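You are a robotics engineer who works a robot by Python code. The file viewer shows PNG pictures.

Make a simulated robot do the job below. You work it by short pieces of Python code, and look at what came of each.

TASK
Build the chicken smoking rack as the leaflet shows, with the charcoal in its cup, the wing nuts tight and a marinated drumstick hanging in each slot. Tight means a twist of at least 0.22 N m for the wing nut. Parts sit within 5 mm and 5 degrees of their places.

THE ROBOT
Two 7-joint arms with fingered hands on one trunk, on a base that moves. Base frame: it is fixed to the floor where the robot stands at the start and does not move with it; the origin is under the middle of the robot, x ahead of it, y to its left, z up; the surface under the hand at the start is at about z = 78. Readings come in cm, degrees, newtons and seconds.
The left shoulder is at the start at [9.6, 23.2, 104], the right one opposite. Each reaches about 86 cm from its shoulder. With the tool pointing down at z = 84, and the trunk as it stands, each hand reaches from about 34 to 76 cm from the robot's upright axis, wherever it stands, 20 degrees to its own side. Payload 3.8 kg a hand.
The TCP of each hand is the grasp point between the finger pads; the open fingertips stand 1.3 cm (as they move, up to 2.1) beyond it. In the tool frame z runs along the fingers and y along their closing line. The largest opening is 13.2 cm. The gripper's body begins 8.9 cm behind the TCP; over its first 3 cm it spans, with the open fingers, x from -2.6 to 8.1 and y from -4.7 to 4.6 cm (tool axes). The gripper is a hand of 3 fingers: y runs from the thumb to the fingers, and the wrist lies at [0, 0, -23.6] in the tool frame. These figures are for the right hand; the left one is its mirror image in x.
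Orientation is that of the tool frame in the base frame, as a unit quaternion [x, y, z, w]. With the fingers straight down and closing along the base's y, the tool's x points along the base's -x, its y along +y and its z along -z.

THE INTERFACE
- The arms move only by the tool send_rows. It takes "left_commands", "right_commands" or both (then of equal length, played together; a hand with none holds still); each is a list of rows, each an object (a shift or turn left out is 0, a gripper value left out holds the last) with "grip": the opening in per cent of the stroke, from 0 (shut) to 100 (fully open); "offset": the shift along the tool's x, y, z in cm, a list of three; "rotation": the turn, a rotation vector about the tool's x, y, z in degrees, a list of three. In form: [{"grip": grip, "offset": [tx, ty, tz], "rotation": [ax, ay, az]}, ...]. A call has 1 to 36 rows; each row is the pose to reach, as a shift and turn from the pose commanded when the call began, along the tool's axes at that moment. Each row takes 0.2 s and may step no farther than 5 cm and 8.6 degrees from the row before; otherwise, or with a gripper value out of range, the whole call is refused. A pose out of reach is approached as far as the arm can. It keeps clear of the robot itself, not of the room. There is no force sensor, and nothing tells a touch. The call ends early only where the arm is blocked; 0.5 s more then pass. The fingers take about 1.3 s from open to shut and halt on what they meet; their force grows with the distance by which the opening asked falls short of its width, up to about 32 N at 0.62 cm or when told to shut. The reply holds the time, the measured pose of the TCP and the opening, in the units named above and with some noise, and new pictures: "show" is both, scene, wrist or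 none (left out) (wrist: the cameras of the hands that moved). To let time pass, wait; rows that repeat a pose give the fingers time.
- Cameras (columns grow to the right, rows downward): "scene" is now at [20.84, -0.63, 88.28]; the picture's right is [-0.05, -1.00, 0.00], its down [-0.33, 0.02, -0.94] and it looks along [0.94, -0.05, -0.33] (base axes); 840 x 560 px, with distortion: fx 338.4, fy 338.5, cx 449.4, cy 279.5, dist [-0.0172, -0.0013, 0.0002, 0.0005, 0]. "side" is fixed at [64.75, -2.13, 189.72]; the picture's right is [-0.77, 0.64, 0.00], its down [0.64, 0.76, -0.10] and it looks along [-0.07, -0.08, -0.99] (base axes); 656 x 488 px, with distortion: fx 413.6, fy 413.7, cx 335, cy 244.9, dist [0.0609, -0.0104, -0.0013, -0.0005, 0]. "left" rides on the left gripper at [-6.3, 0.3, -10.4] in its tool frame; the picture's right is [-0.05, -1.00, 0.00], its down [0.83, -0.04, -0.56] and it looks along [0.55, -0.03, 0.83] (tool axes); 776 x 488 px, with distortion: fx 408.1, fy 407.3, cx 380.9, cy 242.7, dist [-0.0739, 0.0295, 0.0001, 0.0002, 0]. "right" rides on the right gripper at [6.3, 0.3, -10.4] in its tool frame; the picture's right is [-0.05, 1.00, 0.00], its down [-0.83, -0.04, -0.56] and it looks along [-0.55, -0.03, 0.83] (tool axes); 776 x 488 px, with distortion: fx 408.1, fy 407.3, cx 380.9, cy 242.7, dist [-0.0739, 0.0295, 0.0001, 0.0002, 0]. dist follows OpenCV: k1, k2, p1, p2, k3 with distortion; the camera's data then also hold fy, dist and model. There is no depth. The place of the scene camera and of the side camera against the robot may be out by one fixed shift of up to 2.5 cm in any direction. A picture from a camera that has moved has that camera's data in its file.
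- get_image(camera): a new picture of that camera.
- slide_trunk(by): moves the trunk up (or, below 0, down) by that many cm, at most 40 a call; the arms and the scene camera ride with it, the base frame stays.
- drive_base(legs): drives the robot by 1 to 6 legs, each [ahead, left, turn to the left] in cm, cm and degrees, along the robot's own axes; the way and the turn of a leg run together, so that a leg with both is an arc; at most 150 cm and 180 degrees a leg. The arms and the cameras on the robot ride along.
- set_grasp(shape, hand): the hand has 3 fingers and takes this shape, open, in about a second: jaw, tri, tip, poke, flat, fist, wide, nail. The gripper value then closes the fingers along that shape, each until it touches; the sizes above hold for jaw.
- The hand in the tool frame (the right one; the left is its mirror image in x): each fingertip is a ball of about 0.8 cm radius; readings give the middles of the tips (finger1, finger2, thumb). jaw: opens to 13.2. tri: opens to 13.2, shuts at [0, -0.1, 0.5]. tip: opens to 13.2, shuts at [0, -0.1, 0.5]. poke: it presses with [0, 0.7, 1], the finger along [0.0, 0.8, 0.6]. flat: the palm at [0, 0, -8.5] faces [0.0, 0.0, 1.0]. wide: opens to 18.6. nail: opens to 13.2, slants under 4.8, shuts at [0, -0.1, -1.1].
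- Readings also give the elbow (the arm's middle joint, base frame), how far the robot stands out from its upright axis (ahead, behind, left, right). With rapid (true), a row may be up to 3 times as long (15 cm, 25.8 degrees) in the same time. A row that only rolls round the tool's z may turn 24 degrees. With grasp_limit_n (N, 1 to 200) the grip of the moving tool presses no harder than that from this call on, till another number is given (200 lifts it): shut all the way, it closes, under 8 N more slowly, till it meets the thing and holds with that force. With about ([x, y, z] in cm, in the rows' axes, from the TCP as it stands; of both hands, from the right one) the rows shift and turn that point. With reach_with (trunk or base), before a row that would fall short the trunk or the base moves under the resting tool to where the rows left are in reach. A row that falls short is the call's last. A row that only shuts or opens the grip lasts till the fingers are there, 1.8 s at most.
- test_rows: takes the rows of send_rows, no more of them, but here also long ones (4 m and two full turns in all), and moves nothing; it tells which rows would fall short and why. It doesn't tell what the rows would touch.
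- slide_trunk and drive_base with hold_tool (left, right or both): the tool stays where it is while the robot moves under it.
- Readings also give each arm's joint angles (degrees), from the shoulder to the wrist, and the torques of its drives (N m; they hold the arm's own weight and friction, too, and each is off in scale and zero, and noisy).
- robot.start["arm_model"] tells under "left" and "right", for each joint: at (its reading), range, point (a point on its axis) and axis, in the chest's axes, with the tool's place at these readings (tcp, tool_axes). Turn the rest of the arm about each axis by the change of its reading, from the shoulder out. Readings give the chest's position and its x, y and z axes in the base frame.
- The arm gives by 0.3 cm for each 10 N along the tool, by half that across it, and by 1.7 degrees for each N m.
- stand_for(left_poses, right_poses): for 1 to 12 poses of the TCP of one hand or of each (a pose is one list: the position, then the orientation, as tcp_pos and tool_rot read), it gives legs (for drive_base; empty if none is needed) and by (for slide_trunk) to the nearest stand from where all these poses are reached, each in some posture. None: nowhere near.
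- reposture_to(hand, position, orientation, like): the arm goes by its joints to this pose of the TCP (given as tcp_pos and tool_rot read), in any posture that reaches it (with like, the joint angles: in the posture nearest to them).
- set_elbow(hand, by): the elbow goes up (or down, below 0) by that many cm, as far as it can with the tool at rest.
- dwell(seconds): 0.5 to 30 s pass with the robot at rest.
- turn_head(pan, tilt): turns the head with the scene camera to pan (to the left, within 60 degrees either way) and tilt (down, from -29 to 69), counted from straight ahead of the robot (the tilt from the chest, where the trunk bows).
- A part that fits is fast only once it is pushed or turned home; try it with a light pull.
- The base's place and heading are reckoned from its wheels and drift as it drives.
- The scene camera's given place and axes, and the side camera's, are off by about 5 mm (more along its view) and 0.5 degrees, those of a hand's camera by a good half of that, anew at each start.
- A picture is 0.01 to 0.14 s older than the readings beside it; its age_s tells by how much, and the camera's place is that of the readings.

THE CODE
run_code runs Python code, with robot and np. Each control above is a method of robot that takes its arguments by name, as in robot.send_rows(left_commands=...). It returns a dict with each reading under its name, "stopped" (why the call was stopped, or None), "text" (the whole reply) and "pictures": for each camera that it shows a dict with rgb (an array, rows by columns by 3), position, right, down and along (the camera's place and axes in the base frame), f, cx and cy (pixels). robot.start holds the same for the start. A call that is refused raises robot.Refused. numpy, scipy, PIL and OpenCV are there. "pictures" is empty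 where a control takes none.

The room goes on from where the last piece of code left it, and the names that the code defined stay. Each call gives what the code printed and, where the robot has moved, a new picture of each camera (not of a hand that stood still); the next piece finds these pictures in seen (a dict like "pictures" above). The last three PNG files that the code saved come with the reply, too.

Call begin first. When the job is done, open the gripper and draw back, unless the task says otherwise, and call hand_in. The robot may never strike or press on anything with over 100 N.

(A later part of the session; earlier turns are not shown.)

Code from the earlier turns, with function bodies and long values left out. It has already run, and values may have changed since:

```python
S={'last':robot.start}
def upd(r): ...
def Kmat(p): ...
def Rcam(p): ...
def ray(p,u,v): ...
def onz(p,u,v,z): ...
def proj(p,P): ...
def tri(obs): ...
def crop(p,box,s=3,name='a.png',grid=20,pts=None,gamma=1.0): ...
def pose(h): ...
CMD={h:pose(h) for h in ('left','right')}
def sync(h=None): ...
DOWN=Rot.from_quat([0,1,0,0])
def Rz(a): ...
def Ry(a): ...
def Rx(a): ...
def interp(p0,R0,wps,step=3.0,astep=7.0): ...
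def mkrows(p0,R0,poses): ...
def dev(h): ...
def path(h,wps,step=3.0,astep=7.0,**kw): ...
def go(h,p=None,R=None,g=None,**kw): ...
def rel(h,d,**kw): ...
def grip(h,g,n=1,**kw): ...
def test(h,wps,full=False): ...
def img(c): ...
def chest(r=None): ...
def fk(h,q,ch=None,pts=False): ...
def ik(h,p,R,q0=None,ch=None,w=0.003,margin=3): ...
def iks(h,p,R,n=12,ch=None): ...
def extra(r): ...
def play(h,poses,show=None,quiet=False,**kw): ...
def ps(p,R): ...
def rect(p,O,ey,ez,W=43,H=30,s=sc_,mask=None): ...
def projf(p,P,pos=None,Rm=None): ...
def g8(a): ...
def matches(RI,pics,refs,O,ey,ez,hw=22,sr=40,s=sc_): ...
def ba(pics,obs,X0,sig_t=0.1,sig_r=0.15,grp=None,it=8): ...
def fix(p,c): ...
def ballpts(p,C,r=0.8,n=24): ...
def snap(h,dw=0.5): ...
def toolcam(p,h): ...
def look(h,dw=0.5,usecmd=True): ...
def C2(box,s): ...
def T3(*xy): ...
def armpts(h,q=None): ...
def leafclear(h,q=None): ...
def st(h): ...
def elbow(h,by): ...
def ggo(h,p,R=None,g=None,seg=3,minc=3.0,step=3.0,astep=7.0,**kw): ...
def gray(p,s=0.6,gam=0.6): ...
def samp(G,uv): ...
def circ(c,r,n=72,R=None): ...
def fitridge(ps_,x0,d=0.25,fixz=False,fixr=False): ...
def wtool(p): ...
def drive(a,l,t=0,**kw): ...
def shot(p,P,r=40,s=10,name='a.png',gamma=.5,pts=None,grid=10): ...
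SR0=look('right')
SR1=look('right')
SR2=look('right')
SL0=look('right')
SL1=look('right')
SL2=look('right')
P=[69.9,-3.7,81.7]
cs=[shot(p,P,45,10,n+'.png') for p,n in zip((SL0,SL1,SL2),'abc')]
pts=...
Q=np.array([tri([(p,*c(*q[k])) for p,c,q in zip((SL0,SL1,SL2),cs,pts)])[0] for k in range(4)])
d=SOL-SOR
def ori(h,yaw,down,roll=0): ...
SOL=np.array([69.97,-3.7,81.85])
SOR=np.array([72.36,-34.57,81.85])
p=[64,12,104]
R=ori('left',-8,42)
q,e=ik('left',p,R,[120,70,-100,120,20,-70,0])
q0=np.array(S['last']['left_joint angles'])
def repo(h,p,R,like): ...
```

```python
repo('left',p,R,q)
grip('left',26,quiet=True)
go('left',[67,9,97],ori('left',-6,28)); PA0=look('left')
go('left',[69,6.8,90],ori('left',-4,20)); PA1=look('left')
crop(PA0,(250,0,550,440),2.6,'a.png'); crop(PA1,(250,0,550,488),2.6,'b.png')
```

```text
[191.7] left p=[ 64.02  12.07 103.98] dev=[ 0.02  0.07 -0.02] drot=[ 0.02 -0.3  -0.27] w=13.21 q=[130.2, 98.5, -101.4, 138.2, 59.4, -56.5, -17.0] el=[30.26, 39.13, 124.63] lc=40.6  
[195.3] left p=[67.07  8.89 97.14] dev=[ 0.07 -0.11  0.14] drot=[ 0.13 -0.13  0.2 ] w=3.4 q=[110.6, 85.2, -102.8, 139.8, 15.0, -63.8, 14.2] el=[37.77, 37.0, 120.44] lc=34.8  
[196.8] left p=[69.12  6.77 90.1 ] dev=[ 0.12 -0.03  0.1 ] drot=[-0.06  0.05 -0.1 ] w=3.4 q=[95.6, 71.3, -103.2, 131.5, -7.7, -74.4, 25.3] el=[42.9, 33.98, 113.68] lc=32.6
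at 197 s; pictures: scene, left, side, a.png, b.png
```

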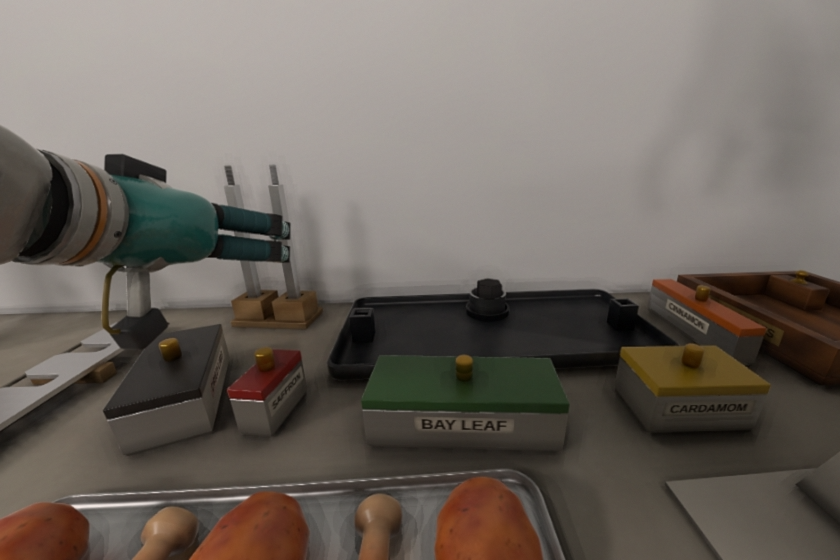

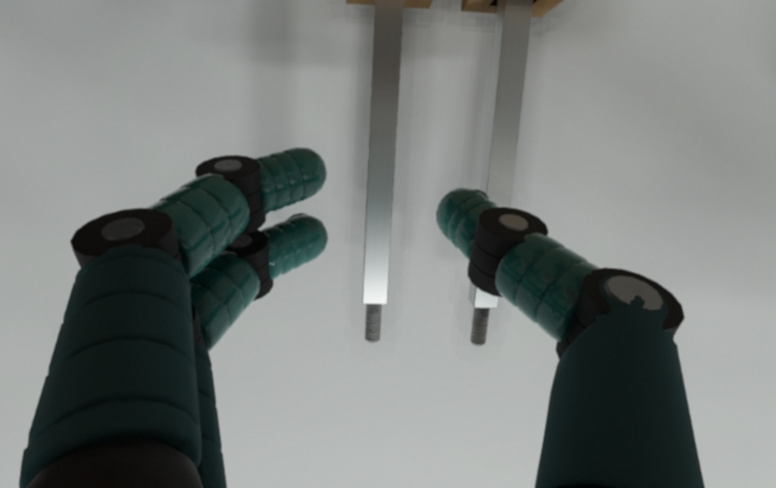

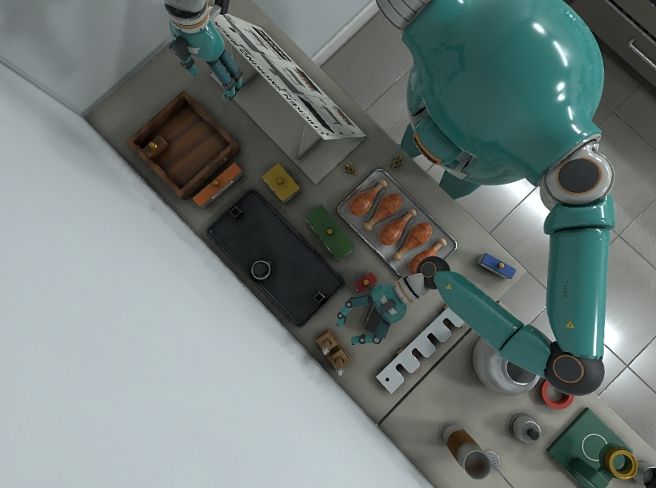

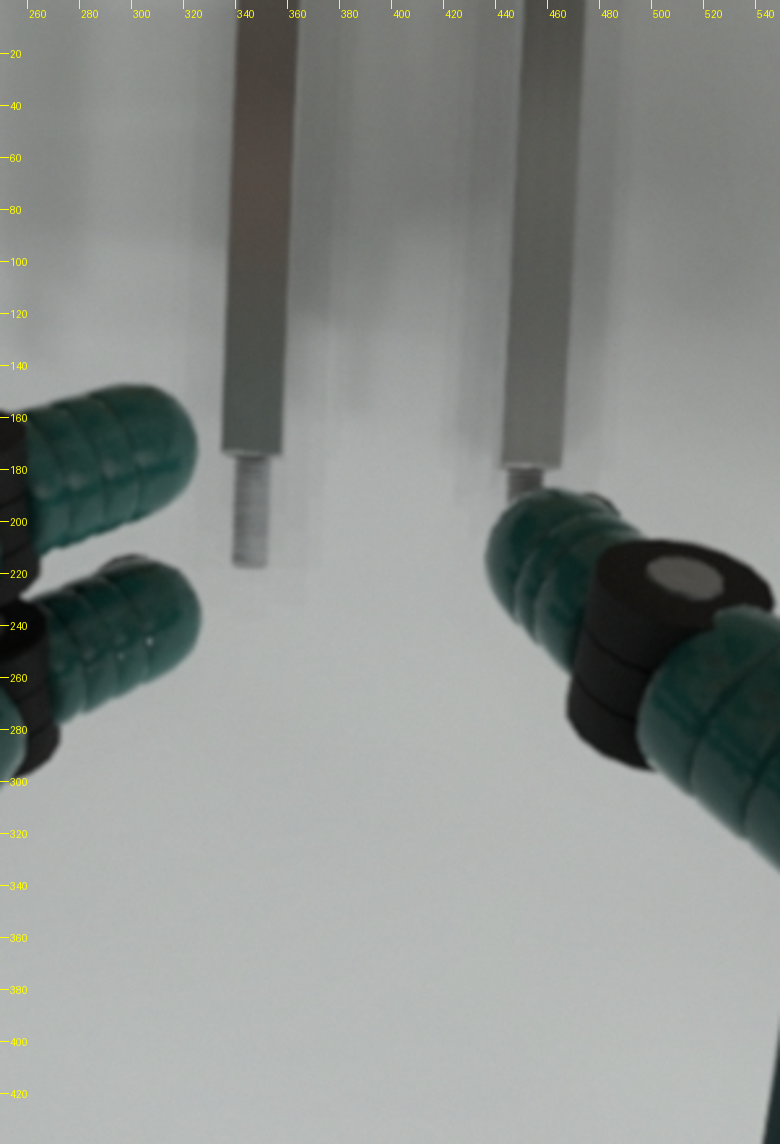

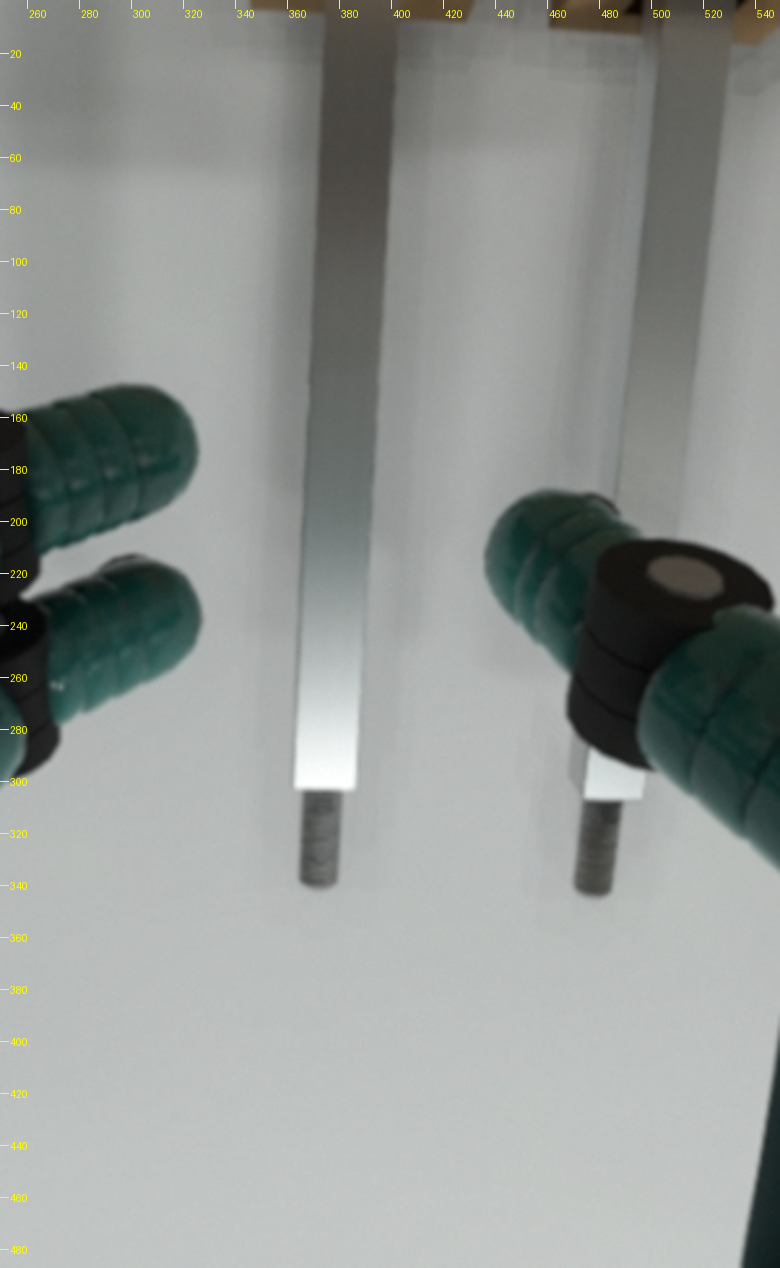

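```python
def top(h,yaw,down,roll=0): return ori(h,yaw,down,roll+180)
go('left',[68,7,99],ori('left',-4,25))
print(robot.send_rows.__doc__)
rolls=[([68,7,99],ori('left',-4,25,a)) for a in (90,180)]
route=[([75.7,6.3,90],top('left',-4,20)),([75.7,6.3,96],top('left',-4,20)),([68,2,98],top('left',-20,20)),([66,-20,98],top('left',-60,20)),([72.3,-34.6,96],top('left',-85.3,20)),([72.3,-34.6,90],top('left',-85.3,20))]
test('left',rolls+route)
test('left',[([68,7,99],ori('left',-4,25,a)) for a in (-90,-180)]+route)
q=S['last']['left_joint angles']; q=np.array(q)-[0,0,0,0,0,0,180]
for v in route:
    q,e=ik('left',*v,q); print(q,round(e,2),armpts('left',q)[1])
```

```text
[199.1] left p=[68.14  6.96 98.94] dev=[ 0.14 -0.04 -0.06] drot=[-0.06 -0.15  0.03] w=3.4 q=[108.4, 80.1, -98.2, 138.7, 15.1, -70.4, 15.4] el=[39.67, 35.32, 119.78] lc=32.4  
None
every row is in reach
left fingertips at the last pose, as now bent (base frame): [[74.9, -35.3, 91.0], [74.8, -34.5, 88.7], [69.7, -35.2, 89.9]]
every row is in reach
left fingertips at the last pose, as now bent (base frame): [[74.9, -35.3, 91.0], [74.8, -34.5, 88.7], [69.7, -35.2, 89.9]]
[  96.29   66.57 -100.37  117.71   -3.63  -64.85 -156.  ] 0.0 [ 44.45  31.92 113.3 ]
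[ 103.29   71.14  -98.68  122.24    5.14  -64.22 -160.94] 0.0 [ 43.38  32.81 117.01]
[ 104.     79.69  -99.35  136.89   -0.64  -56.04 -164.23] 0.0 [ 39.89  35.8  118.52]
[ 109.32   57.22  -97.44  116.42   -4.59  -20.68 -168.48] 0.0 [ 48.15  25.98 117.63]
[ 103.97   25.64  -84.75   60.3   -17.23   28.47 -169.  ] 0.01 [ 52.    10.2  110.39]
[  94.07   20.66  -75.31   54.11  -30.66   31.71 -169.  ] 0.0 [ 50.86   9.19 104.49]
at 199 s; pictures: scene, left, side
```

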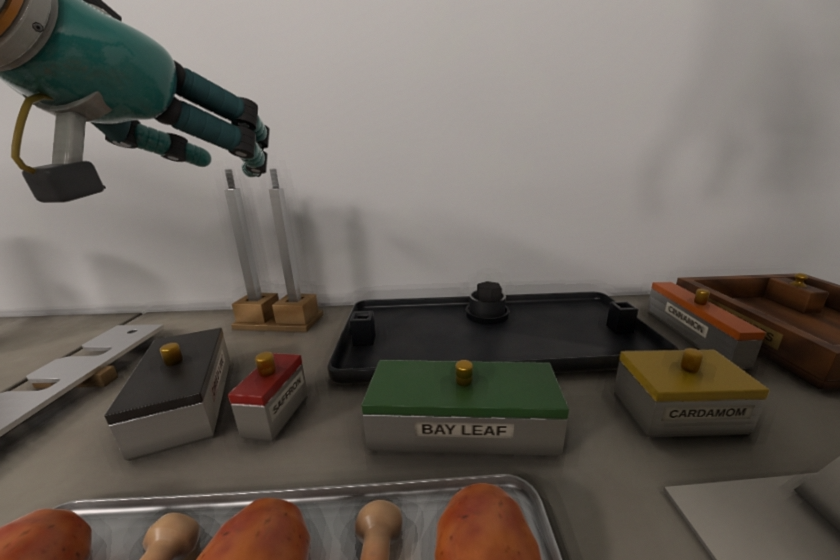

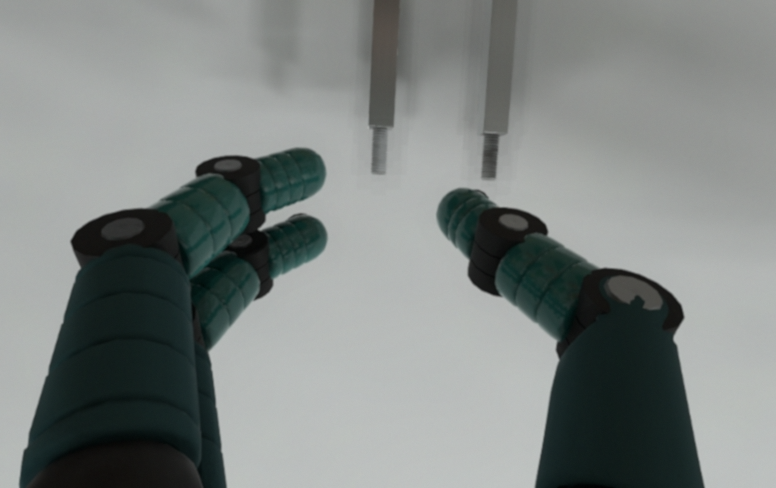

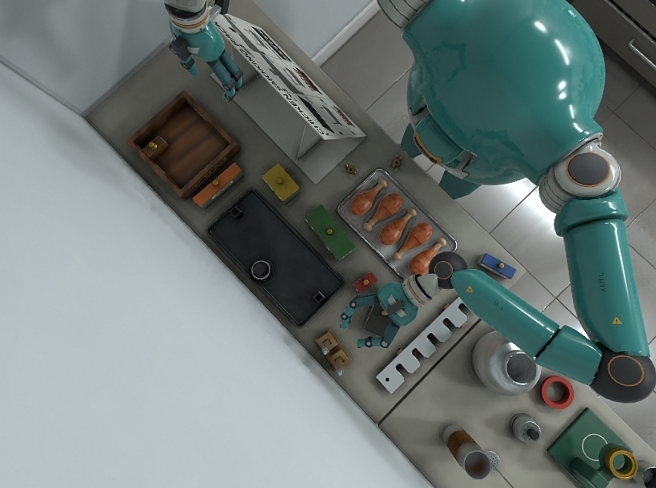

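```python
path('left',[([68,7,99],ori('left',-4,25,a)) for a in (-90,-180)],astep=8)
PA2=look('left')
go('left',[70,6.4,90],top('left',-4,20)); PA3=look('left')
crop(PA2,(230,60,530,488),2.6,'a.png'); crop(PA3,(230,60,530,488),2.6,'b.png')
```

```text
[204.3] left p=[68.11  6.96 98.98] dev=[ 0.11 -0.04 -0.02] drot=[-0.06 -0.15  0.03] w=3.4 q=[134.0, 73.5, -129.5, 138.0, 11.3, -66.5, -146.9] el=[41.07, 31.12, 127.65] lc=32.2  
[206.7] left p=[70.05  6.41 90.03] dev=[0.05 0.01 0.03] drot=[0.22 0.04 0.09] w=3.4 q=[113.1, 63.2, -125.9, 127.9, -6.5, -75.1, -138.7] el=[45.84, 28.77, 119.4] lc=32.2
at 207 s; pictures: scene, left, side, a.png, b.png
```

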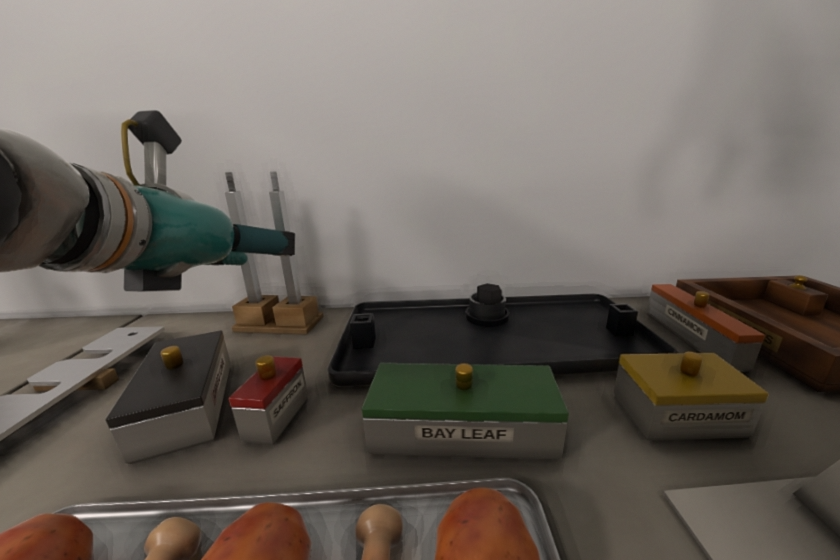

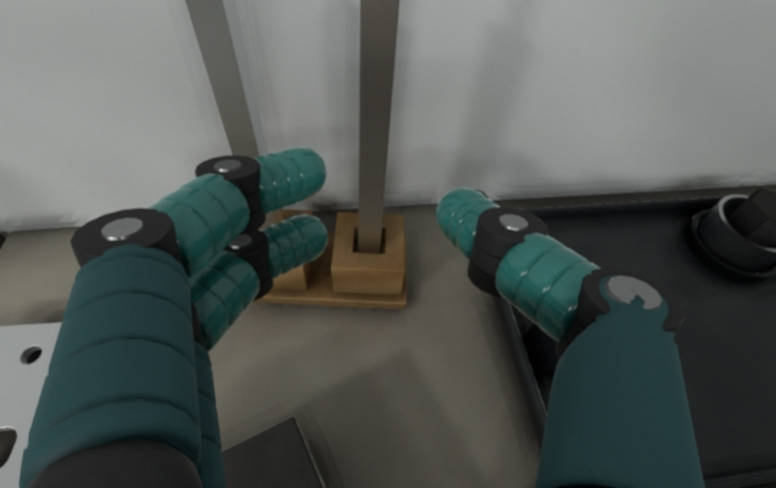

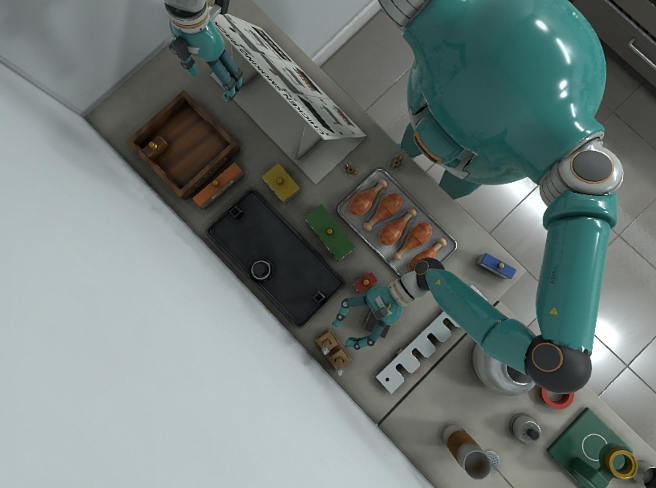

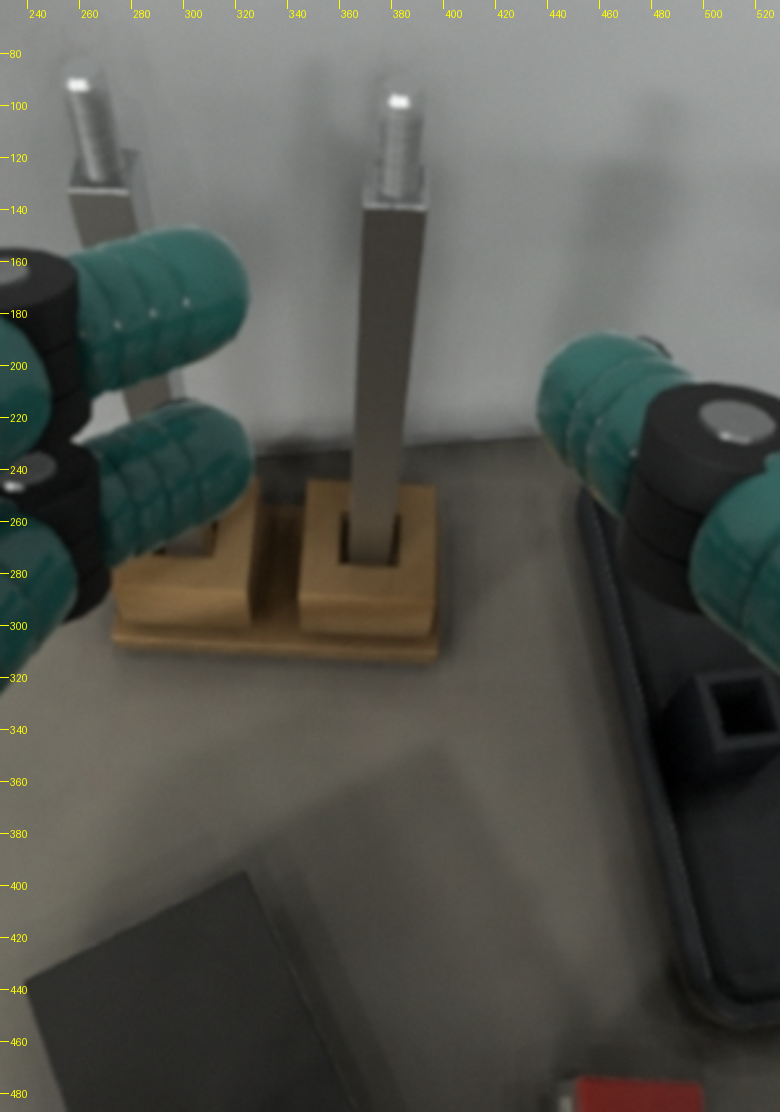

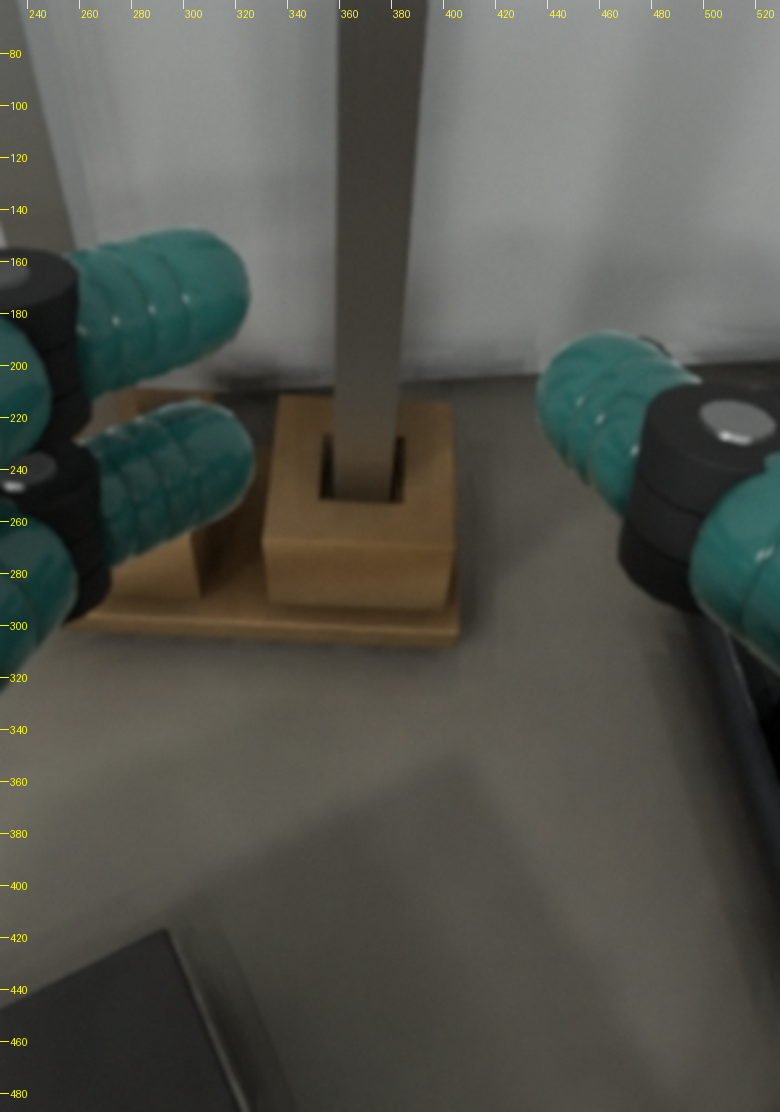

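```python
c1=C2((250,0),2.6); c2=C2((230,60),2.6)
out=[]
for a,b,c_ in [((222,452),(295,789),(427,207)),((282,455),(355,790),(364,206)),((501,466),(585,797),(130,191)),((562,468),(642,799),(69,190))]:
    X_,e=tri([(PA0,*c1(*a)),(PA1,*c1(*b)),(PA2,*c2(*c_))]); print(X_,e); out.append(X_)
PA=(out[0]+out[1])/2+[0.6,-0.04,0]; PB=(out[2]+out[3])/2+[0.6,-0.04,0]; print(PA,PB)
for a,b in [((339,565),(320,498)),((399,567),(403,503)),((301,597),(264,541)),((436,601),(456,547))]: print(tri([(PA2,*c2(*a)),(PA3,*c2(*b))]))
```

```text
[75.15  5.8  95.28] [0.01, 0.1, 0.09]
[75.21  6.93 95.26] [0.03, 0.07, 0.09]
[75.58 11.2  95.26] [0.04, 0.12, 0.1]
[75.64 12.32 95.25] [0.06, 0.07, 0.11]
[75.78  6.32 95.27] [76.21 11.72 95.26]
(array([74.59,  7.22, 81.98]), [0.02, 0.02])
(array([74.65,  5.5 , 81.67]), [0.03, 0.03])
(array([73.67,  8.32, 81.83]), [0.04, 0.04])
(array([73.57,  4.49, 81.62]), [0.02, 0.02])
at 207 s; pictures: none, as the robot has not moved
```

```python
DN=16
Rg=top('left',-4,DN)
tgt=np.array([75.72,6.34,89])-Rg.apply([0,0,0.45])
go('left',tgt-Rg.apply([0,0,3]),Rg,24,step=2)
go('left',tgt,step=1)
PA4=look('left'); T,R=PA4['tool']; print('post in tool',R.inv().apply(np.array([75.72,6.34,89])-T))
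crop(PA4,(230,60,530,488),2.6,'a.png',20,projf(PA4,np.array([[75.12,6.38+s,z] for s in (-.6,.6) for z in range(82,95)])))
```

```text
[208.1] left p=[72.23  6.66 89.85] dev=[-0.18  0.09 -0.1 ] drot=[0.13 0.19 0.22] w=3.02 q=[110.8, 61.5, -125.3, 122.8, -10.5, -75.0, -136.8] el=[46.46, 28.33, 118.21] lc=32.9  
[209.3] left p=[75.25  6.31 89.03] dev=[-0.04 -0.06 -0.09] drot=[0.06 0.19 0.31] w=3.09 q=[110.0, 59.2, -124.1, 116.0, -9.6, -70.5, -136.1] el=[47.27, 27.33, 117.62] lc=33.2  
post in tool [-0.05  0.1   0.51]
at 210 s; pictures: scene, left, side, a.png
```

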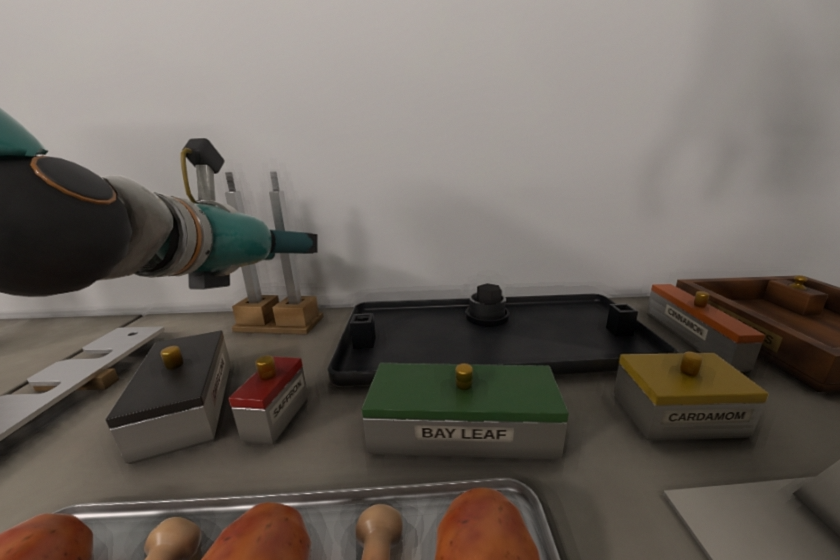

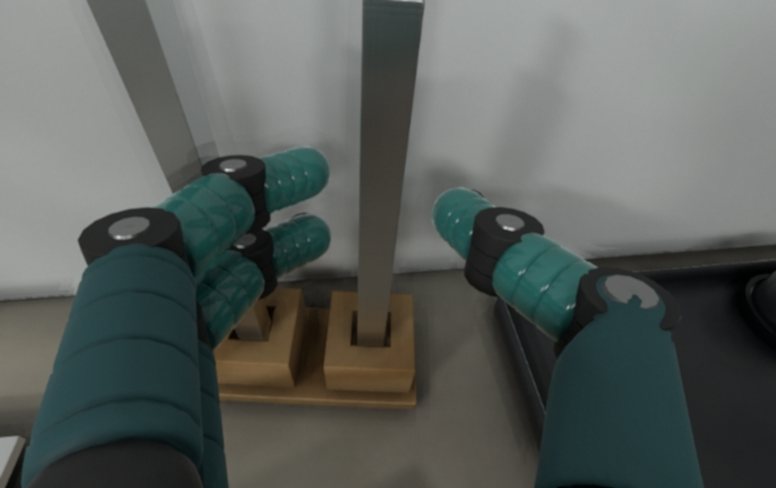

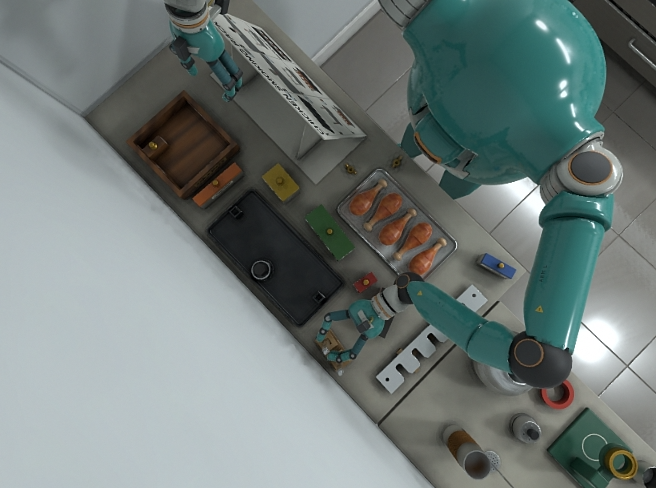

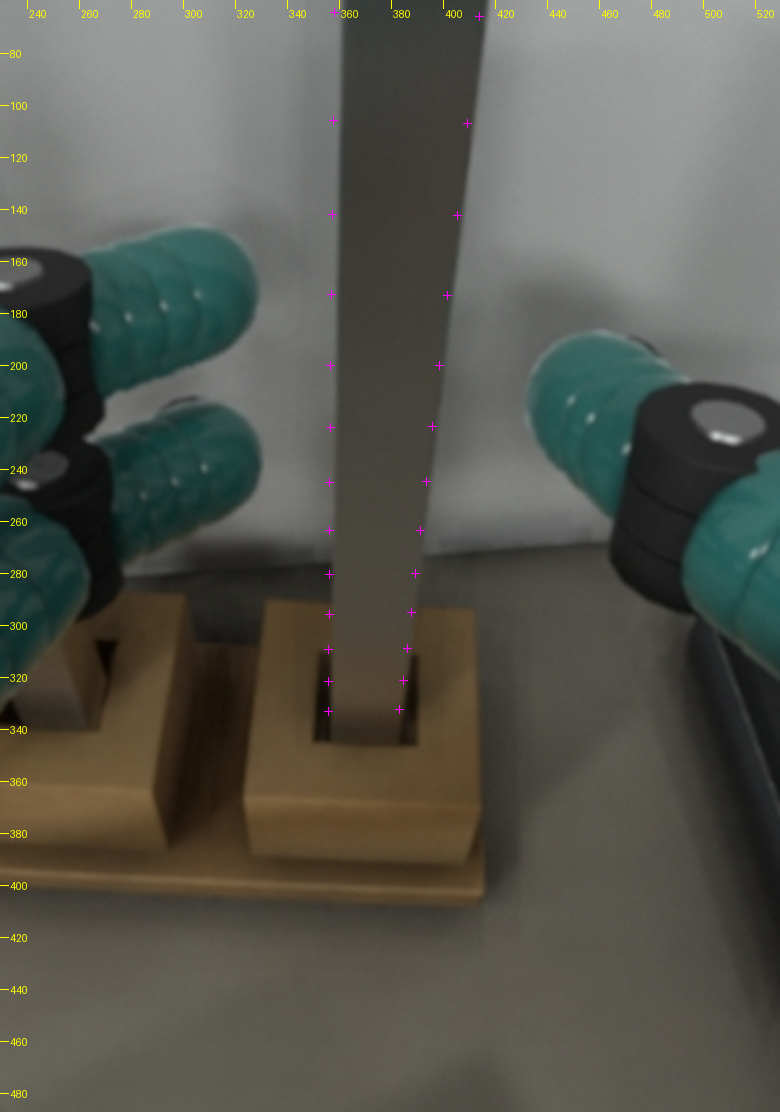

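```python
r=grip('left',0,grasp_limit_n=20); print(r['left_fingertips'])
PA5=look('left')
rel('left',[0,0,1.5],step=.5); PA6=look('left')
crop(PA5,(230,0,530,430),2.6,'a.png'); crop(PA6,(230,0,530,430),2.6,'b.png')
```

```text
[211.4] left p=[75.25  6.34 89.01] dev=[-0.04 -0.03 -0.11] drot=[0.06 0.19 0.31] w=0.78 q=[110.0, 59.2, -124.1, 116.0, -9.6, -70.4, -136.1] el=[47.27, 27.33, 117.62] lc=33.2  
[[-1.19, 0.96, 0.46], [1.17, 1.03, 0.55], [0.01, -1.3, 0.46]]
[212.9] left p=[75.25  6.42 90.48] dev=[-0.04  0.05 -0.14] drot=[0.06 0.26 0.31] w=0.77 q=[111.8, 60.7, -123.9, 117.5, -8.3, -69.8, -137.3] el=[46.74, 27.68, 118.64] lc=33.0
at 213 s; pictures: scene, left, side, a.png, b.png
```

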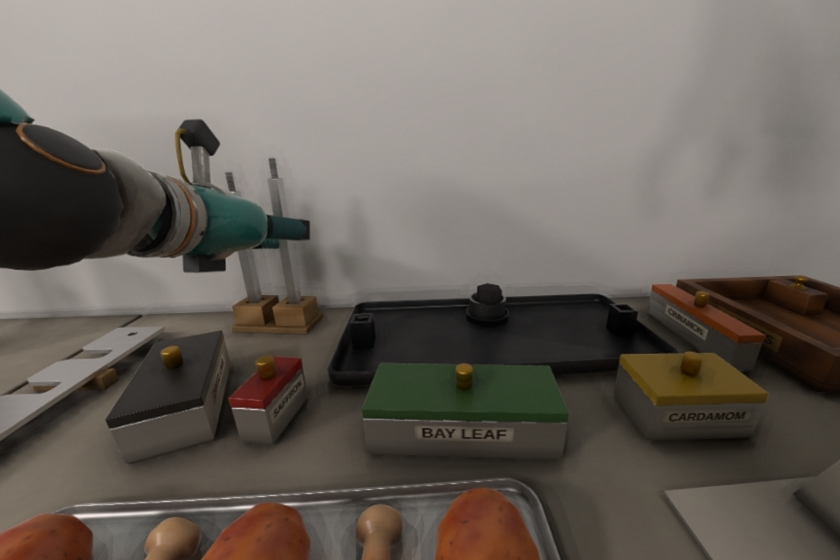

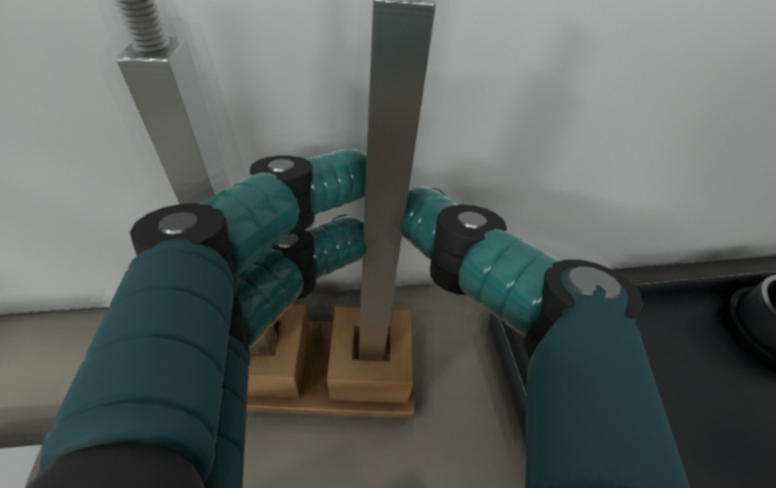

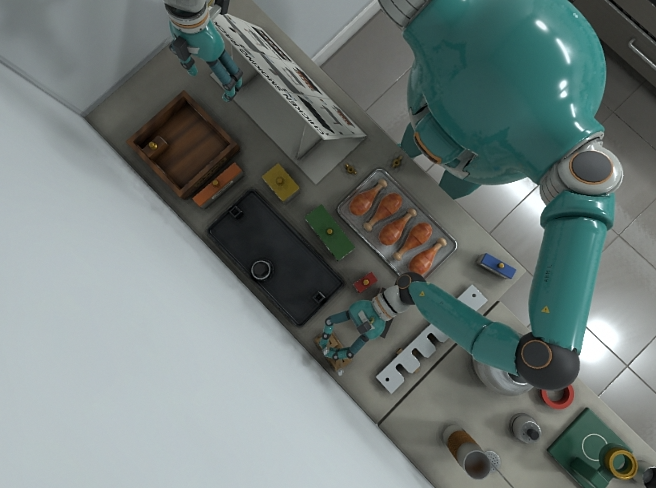

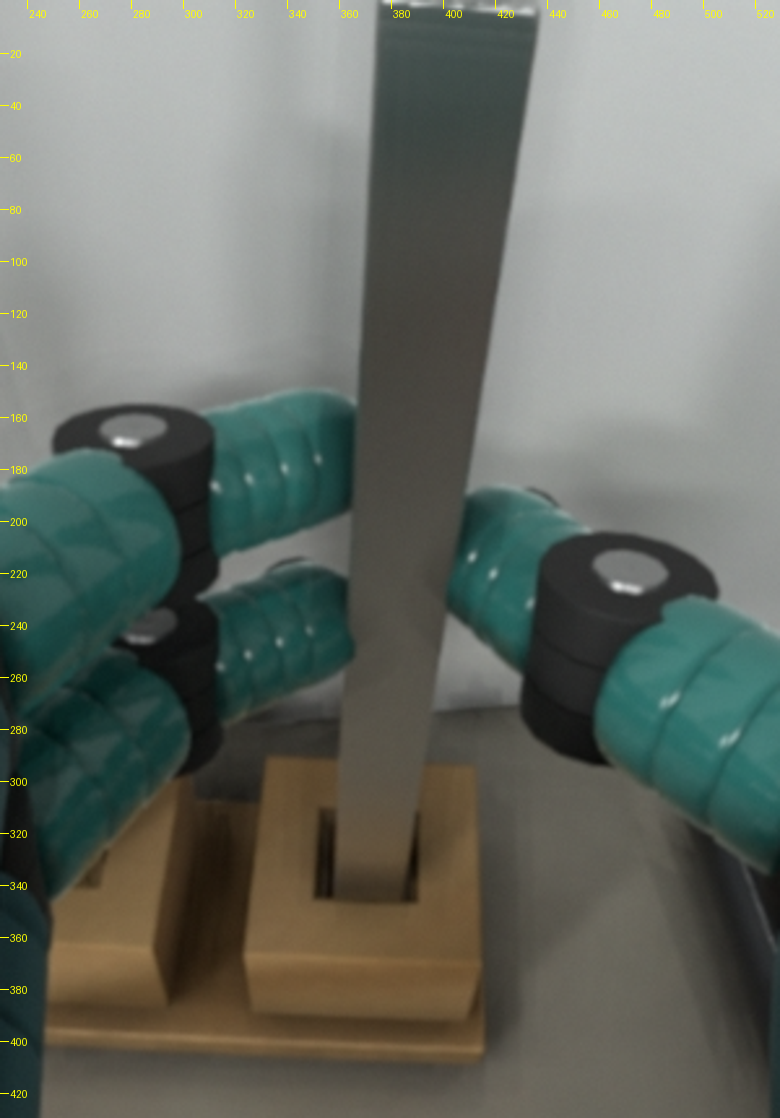

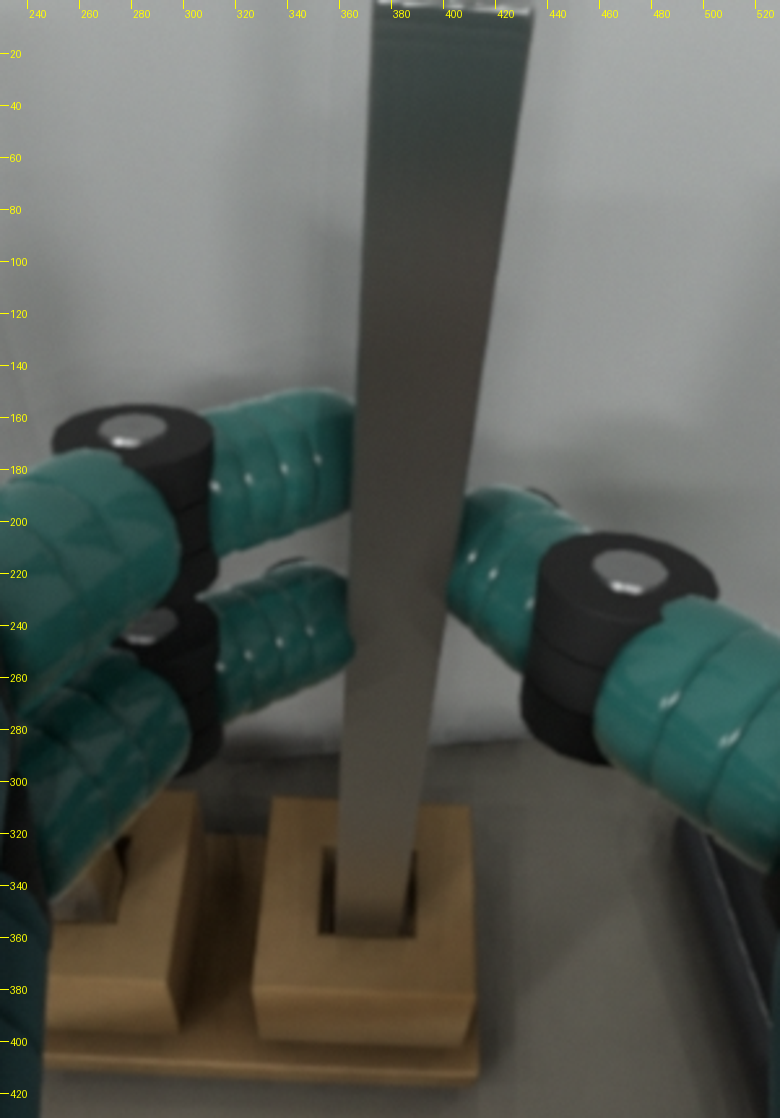

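```python
rel('left',[0,0,5.5],step=1.0); PA7=look('left')
go('left',[69,1,98],top('left',-15,DN),step=2.5,astep=5)
go('left',[67,-19,98],top('left',-55,DN),step=2.5,astep=5)
Rs=top('left',-85.5,DN)
go('left',np.array([72.36,-34.57,96])-Rs.apply([0,-0.1,0.5]),Rs,step=2.5,astep=5)
PA8=look('left'); RR=look('right',0)
crop(PA8,(290,270,470,450),5,'a.png',10,gamma=.6)
```

```text
[214.8] left p=[75.33  6.36 95.97] dev=[ 0.04 -0.01 -0.15] drot=[0.13 0.26 0.22] w=0.77 q=[119.1, 65.5, -122.9, 122.3, -2.1, -67.2, -142.0] el=[44.62, 29.17, 122.24] lc=32.1  
[216.6] left p=[69.12  0.95 98.16] dev=[ 0.12 -0.05  0.16] drot=[ 0.1  -0.19  0.13] w=0.77 q=[122.9, 67.8, -123.6, 135.0, -6.8, -68.8, -144.5] el=[44.13, 29.68, 123.24] lc=30.3  
[218.8] left p=[ 67.08 -18.91  97.87] dev=[ 0.08  0.09 -0.13] drot=[-0.03 -0.22 -0.13] w=0.77 q=[120.5, 54.8, -113.9, 117.7, -28.4, -32.0, -137.6] el=[48.3, 23.66, 121.31] lc=24.4  
[220.6] left p=[ 72.41 -34.13  96.03] dev=[-0.01 -0.05 -0.11] drot=[-0.13 -0.06  0.  ] w=0.78 q=[90.7, 22.8, -59.4, 60.7, -50.4, 35.9, -155.6] el=[50.85, 10.92, 103.16] lc=24.9
at 221 s; pictures: scene, left, side, a.png
```

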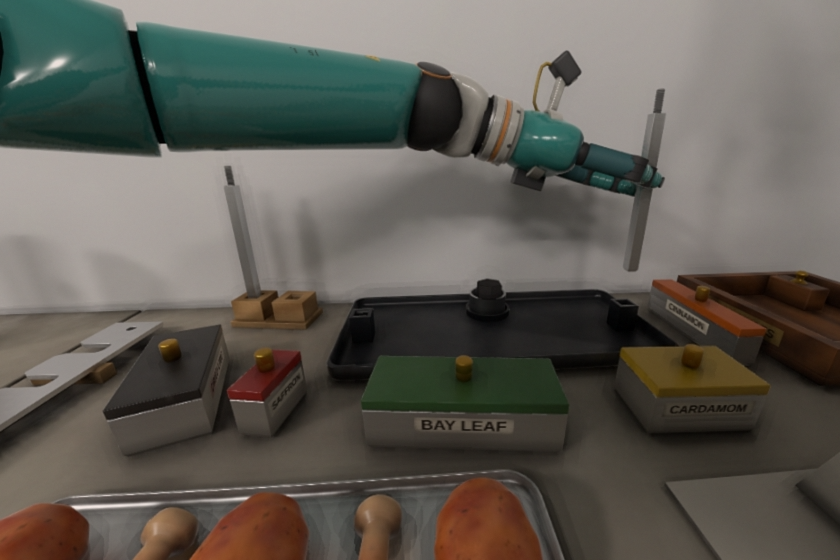

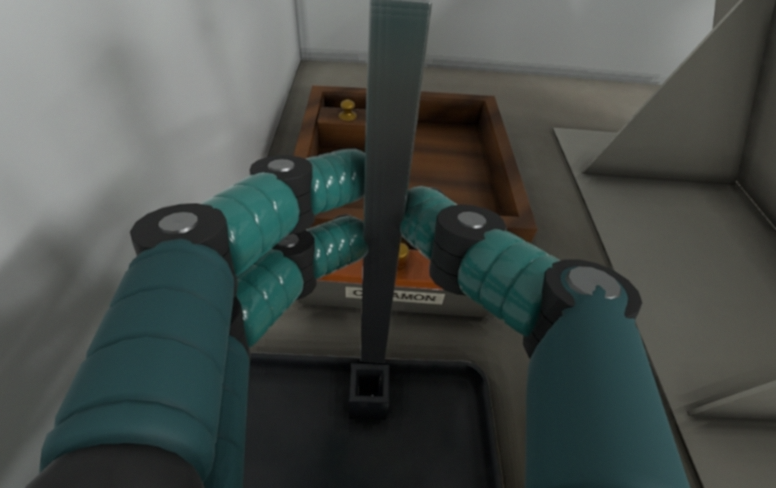

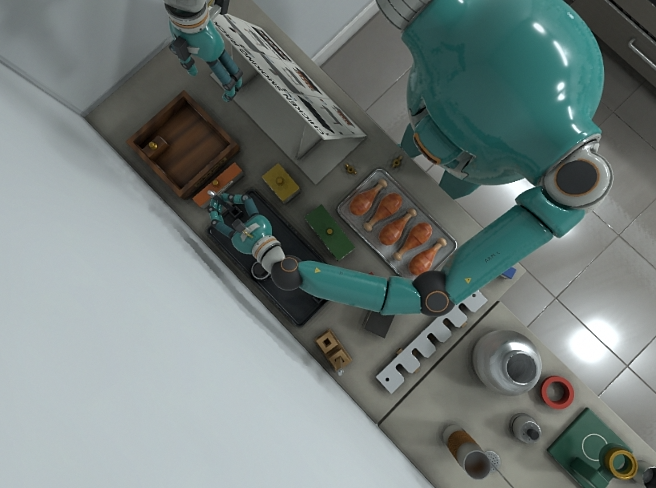

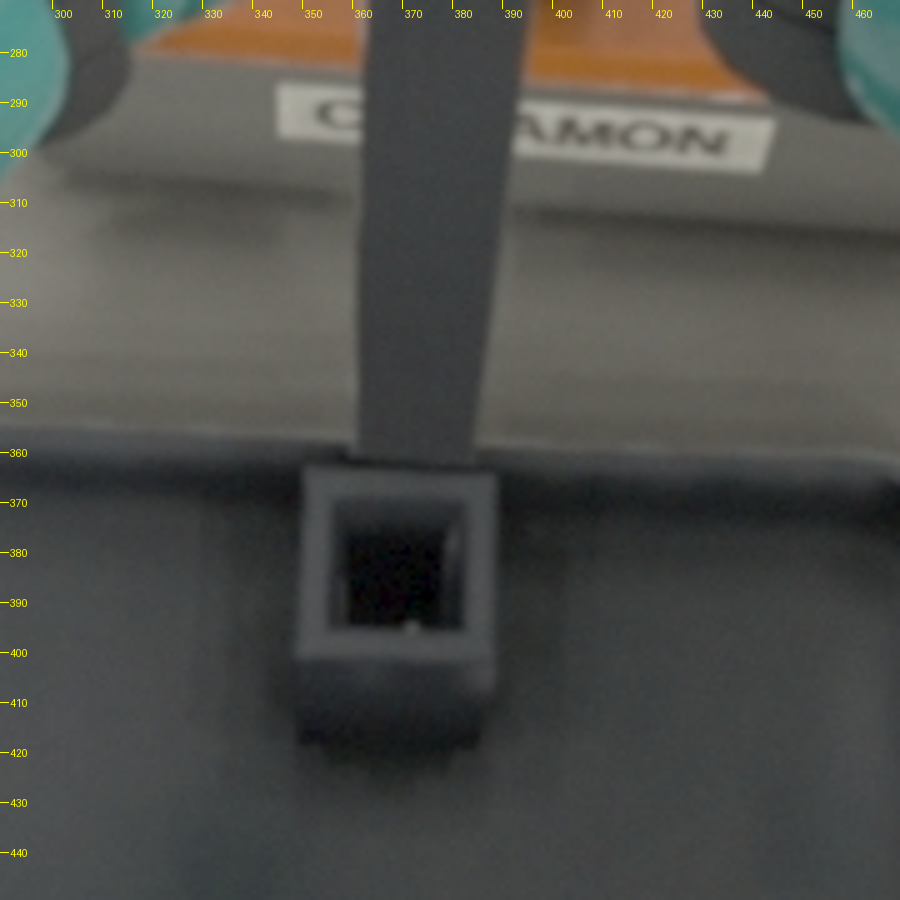

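```python
grip('right',100,quiet=True)
ggo('right',[59,-45,97],Rz(30)*Ry(-15)*DOWN)
rel('left',[0,0,-2.2],step=.8)
PA9=look('left'); RR=look('right',0)
ca=shot(PA9,SOR+[0,0,.6],40,11,'a.png',.6); cb=shot(RR,SOR+[0,0,.6],40,11,'b.png',.6)
s=look('scene',0); crop(s,(590,260,660,340),11,'c.png',10,gamma=.6)
```

```text
[224.3] right p=[ 58.94 -45.17  96.89] dev=[-0.06 -0.17 -0.11] drot=[ 0.23  0.19 -0.15] w=13.01 q=[134.1, 99.6, -113.3, 118.6, 103.0, -64.0, -79.0] el=[29.65, -65.07, 124.73] lc=11.6  
[225.3] left p=[ 72.53 -34.    93.93] dev=[ 0.11  0.08 -0.01] drot=[ 0.   -0.05  0.01] w=0.76 q=[88.3, 21.0, -58.5, 58.2, -50.4, 36.5, -159.0] el=[50.29, 10.26, 101.97] lc=25.0
at 226 s; pictures: scene, right, left, side, a.png, b.png, c.png
```

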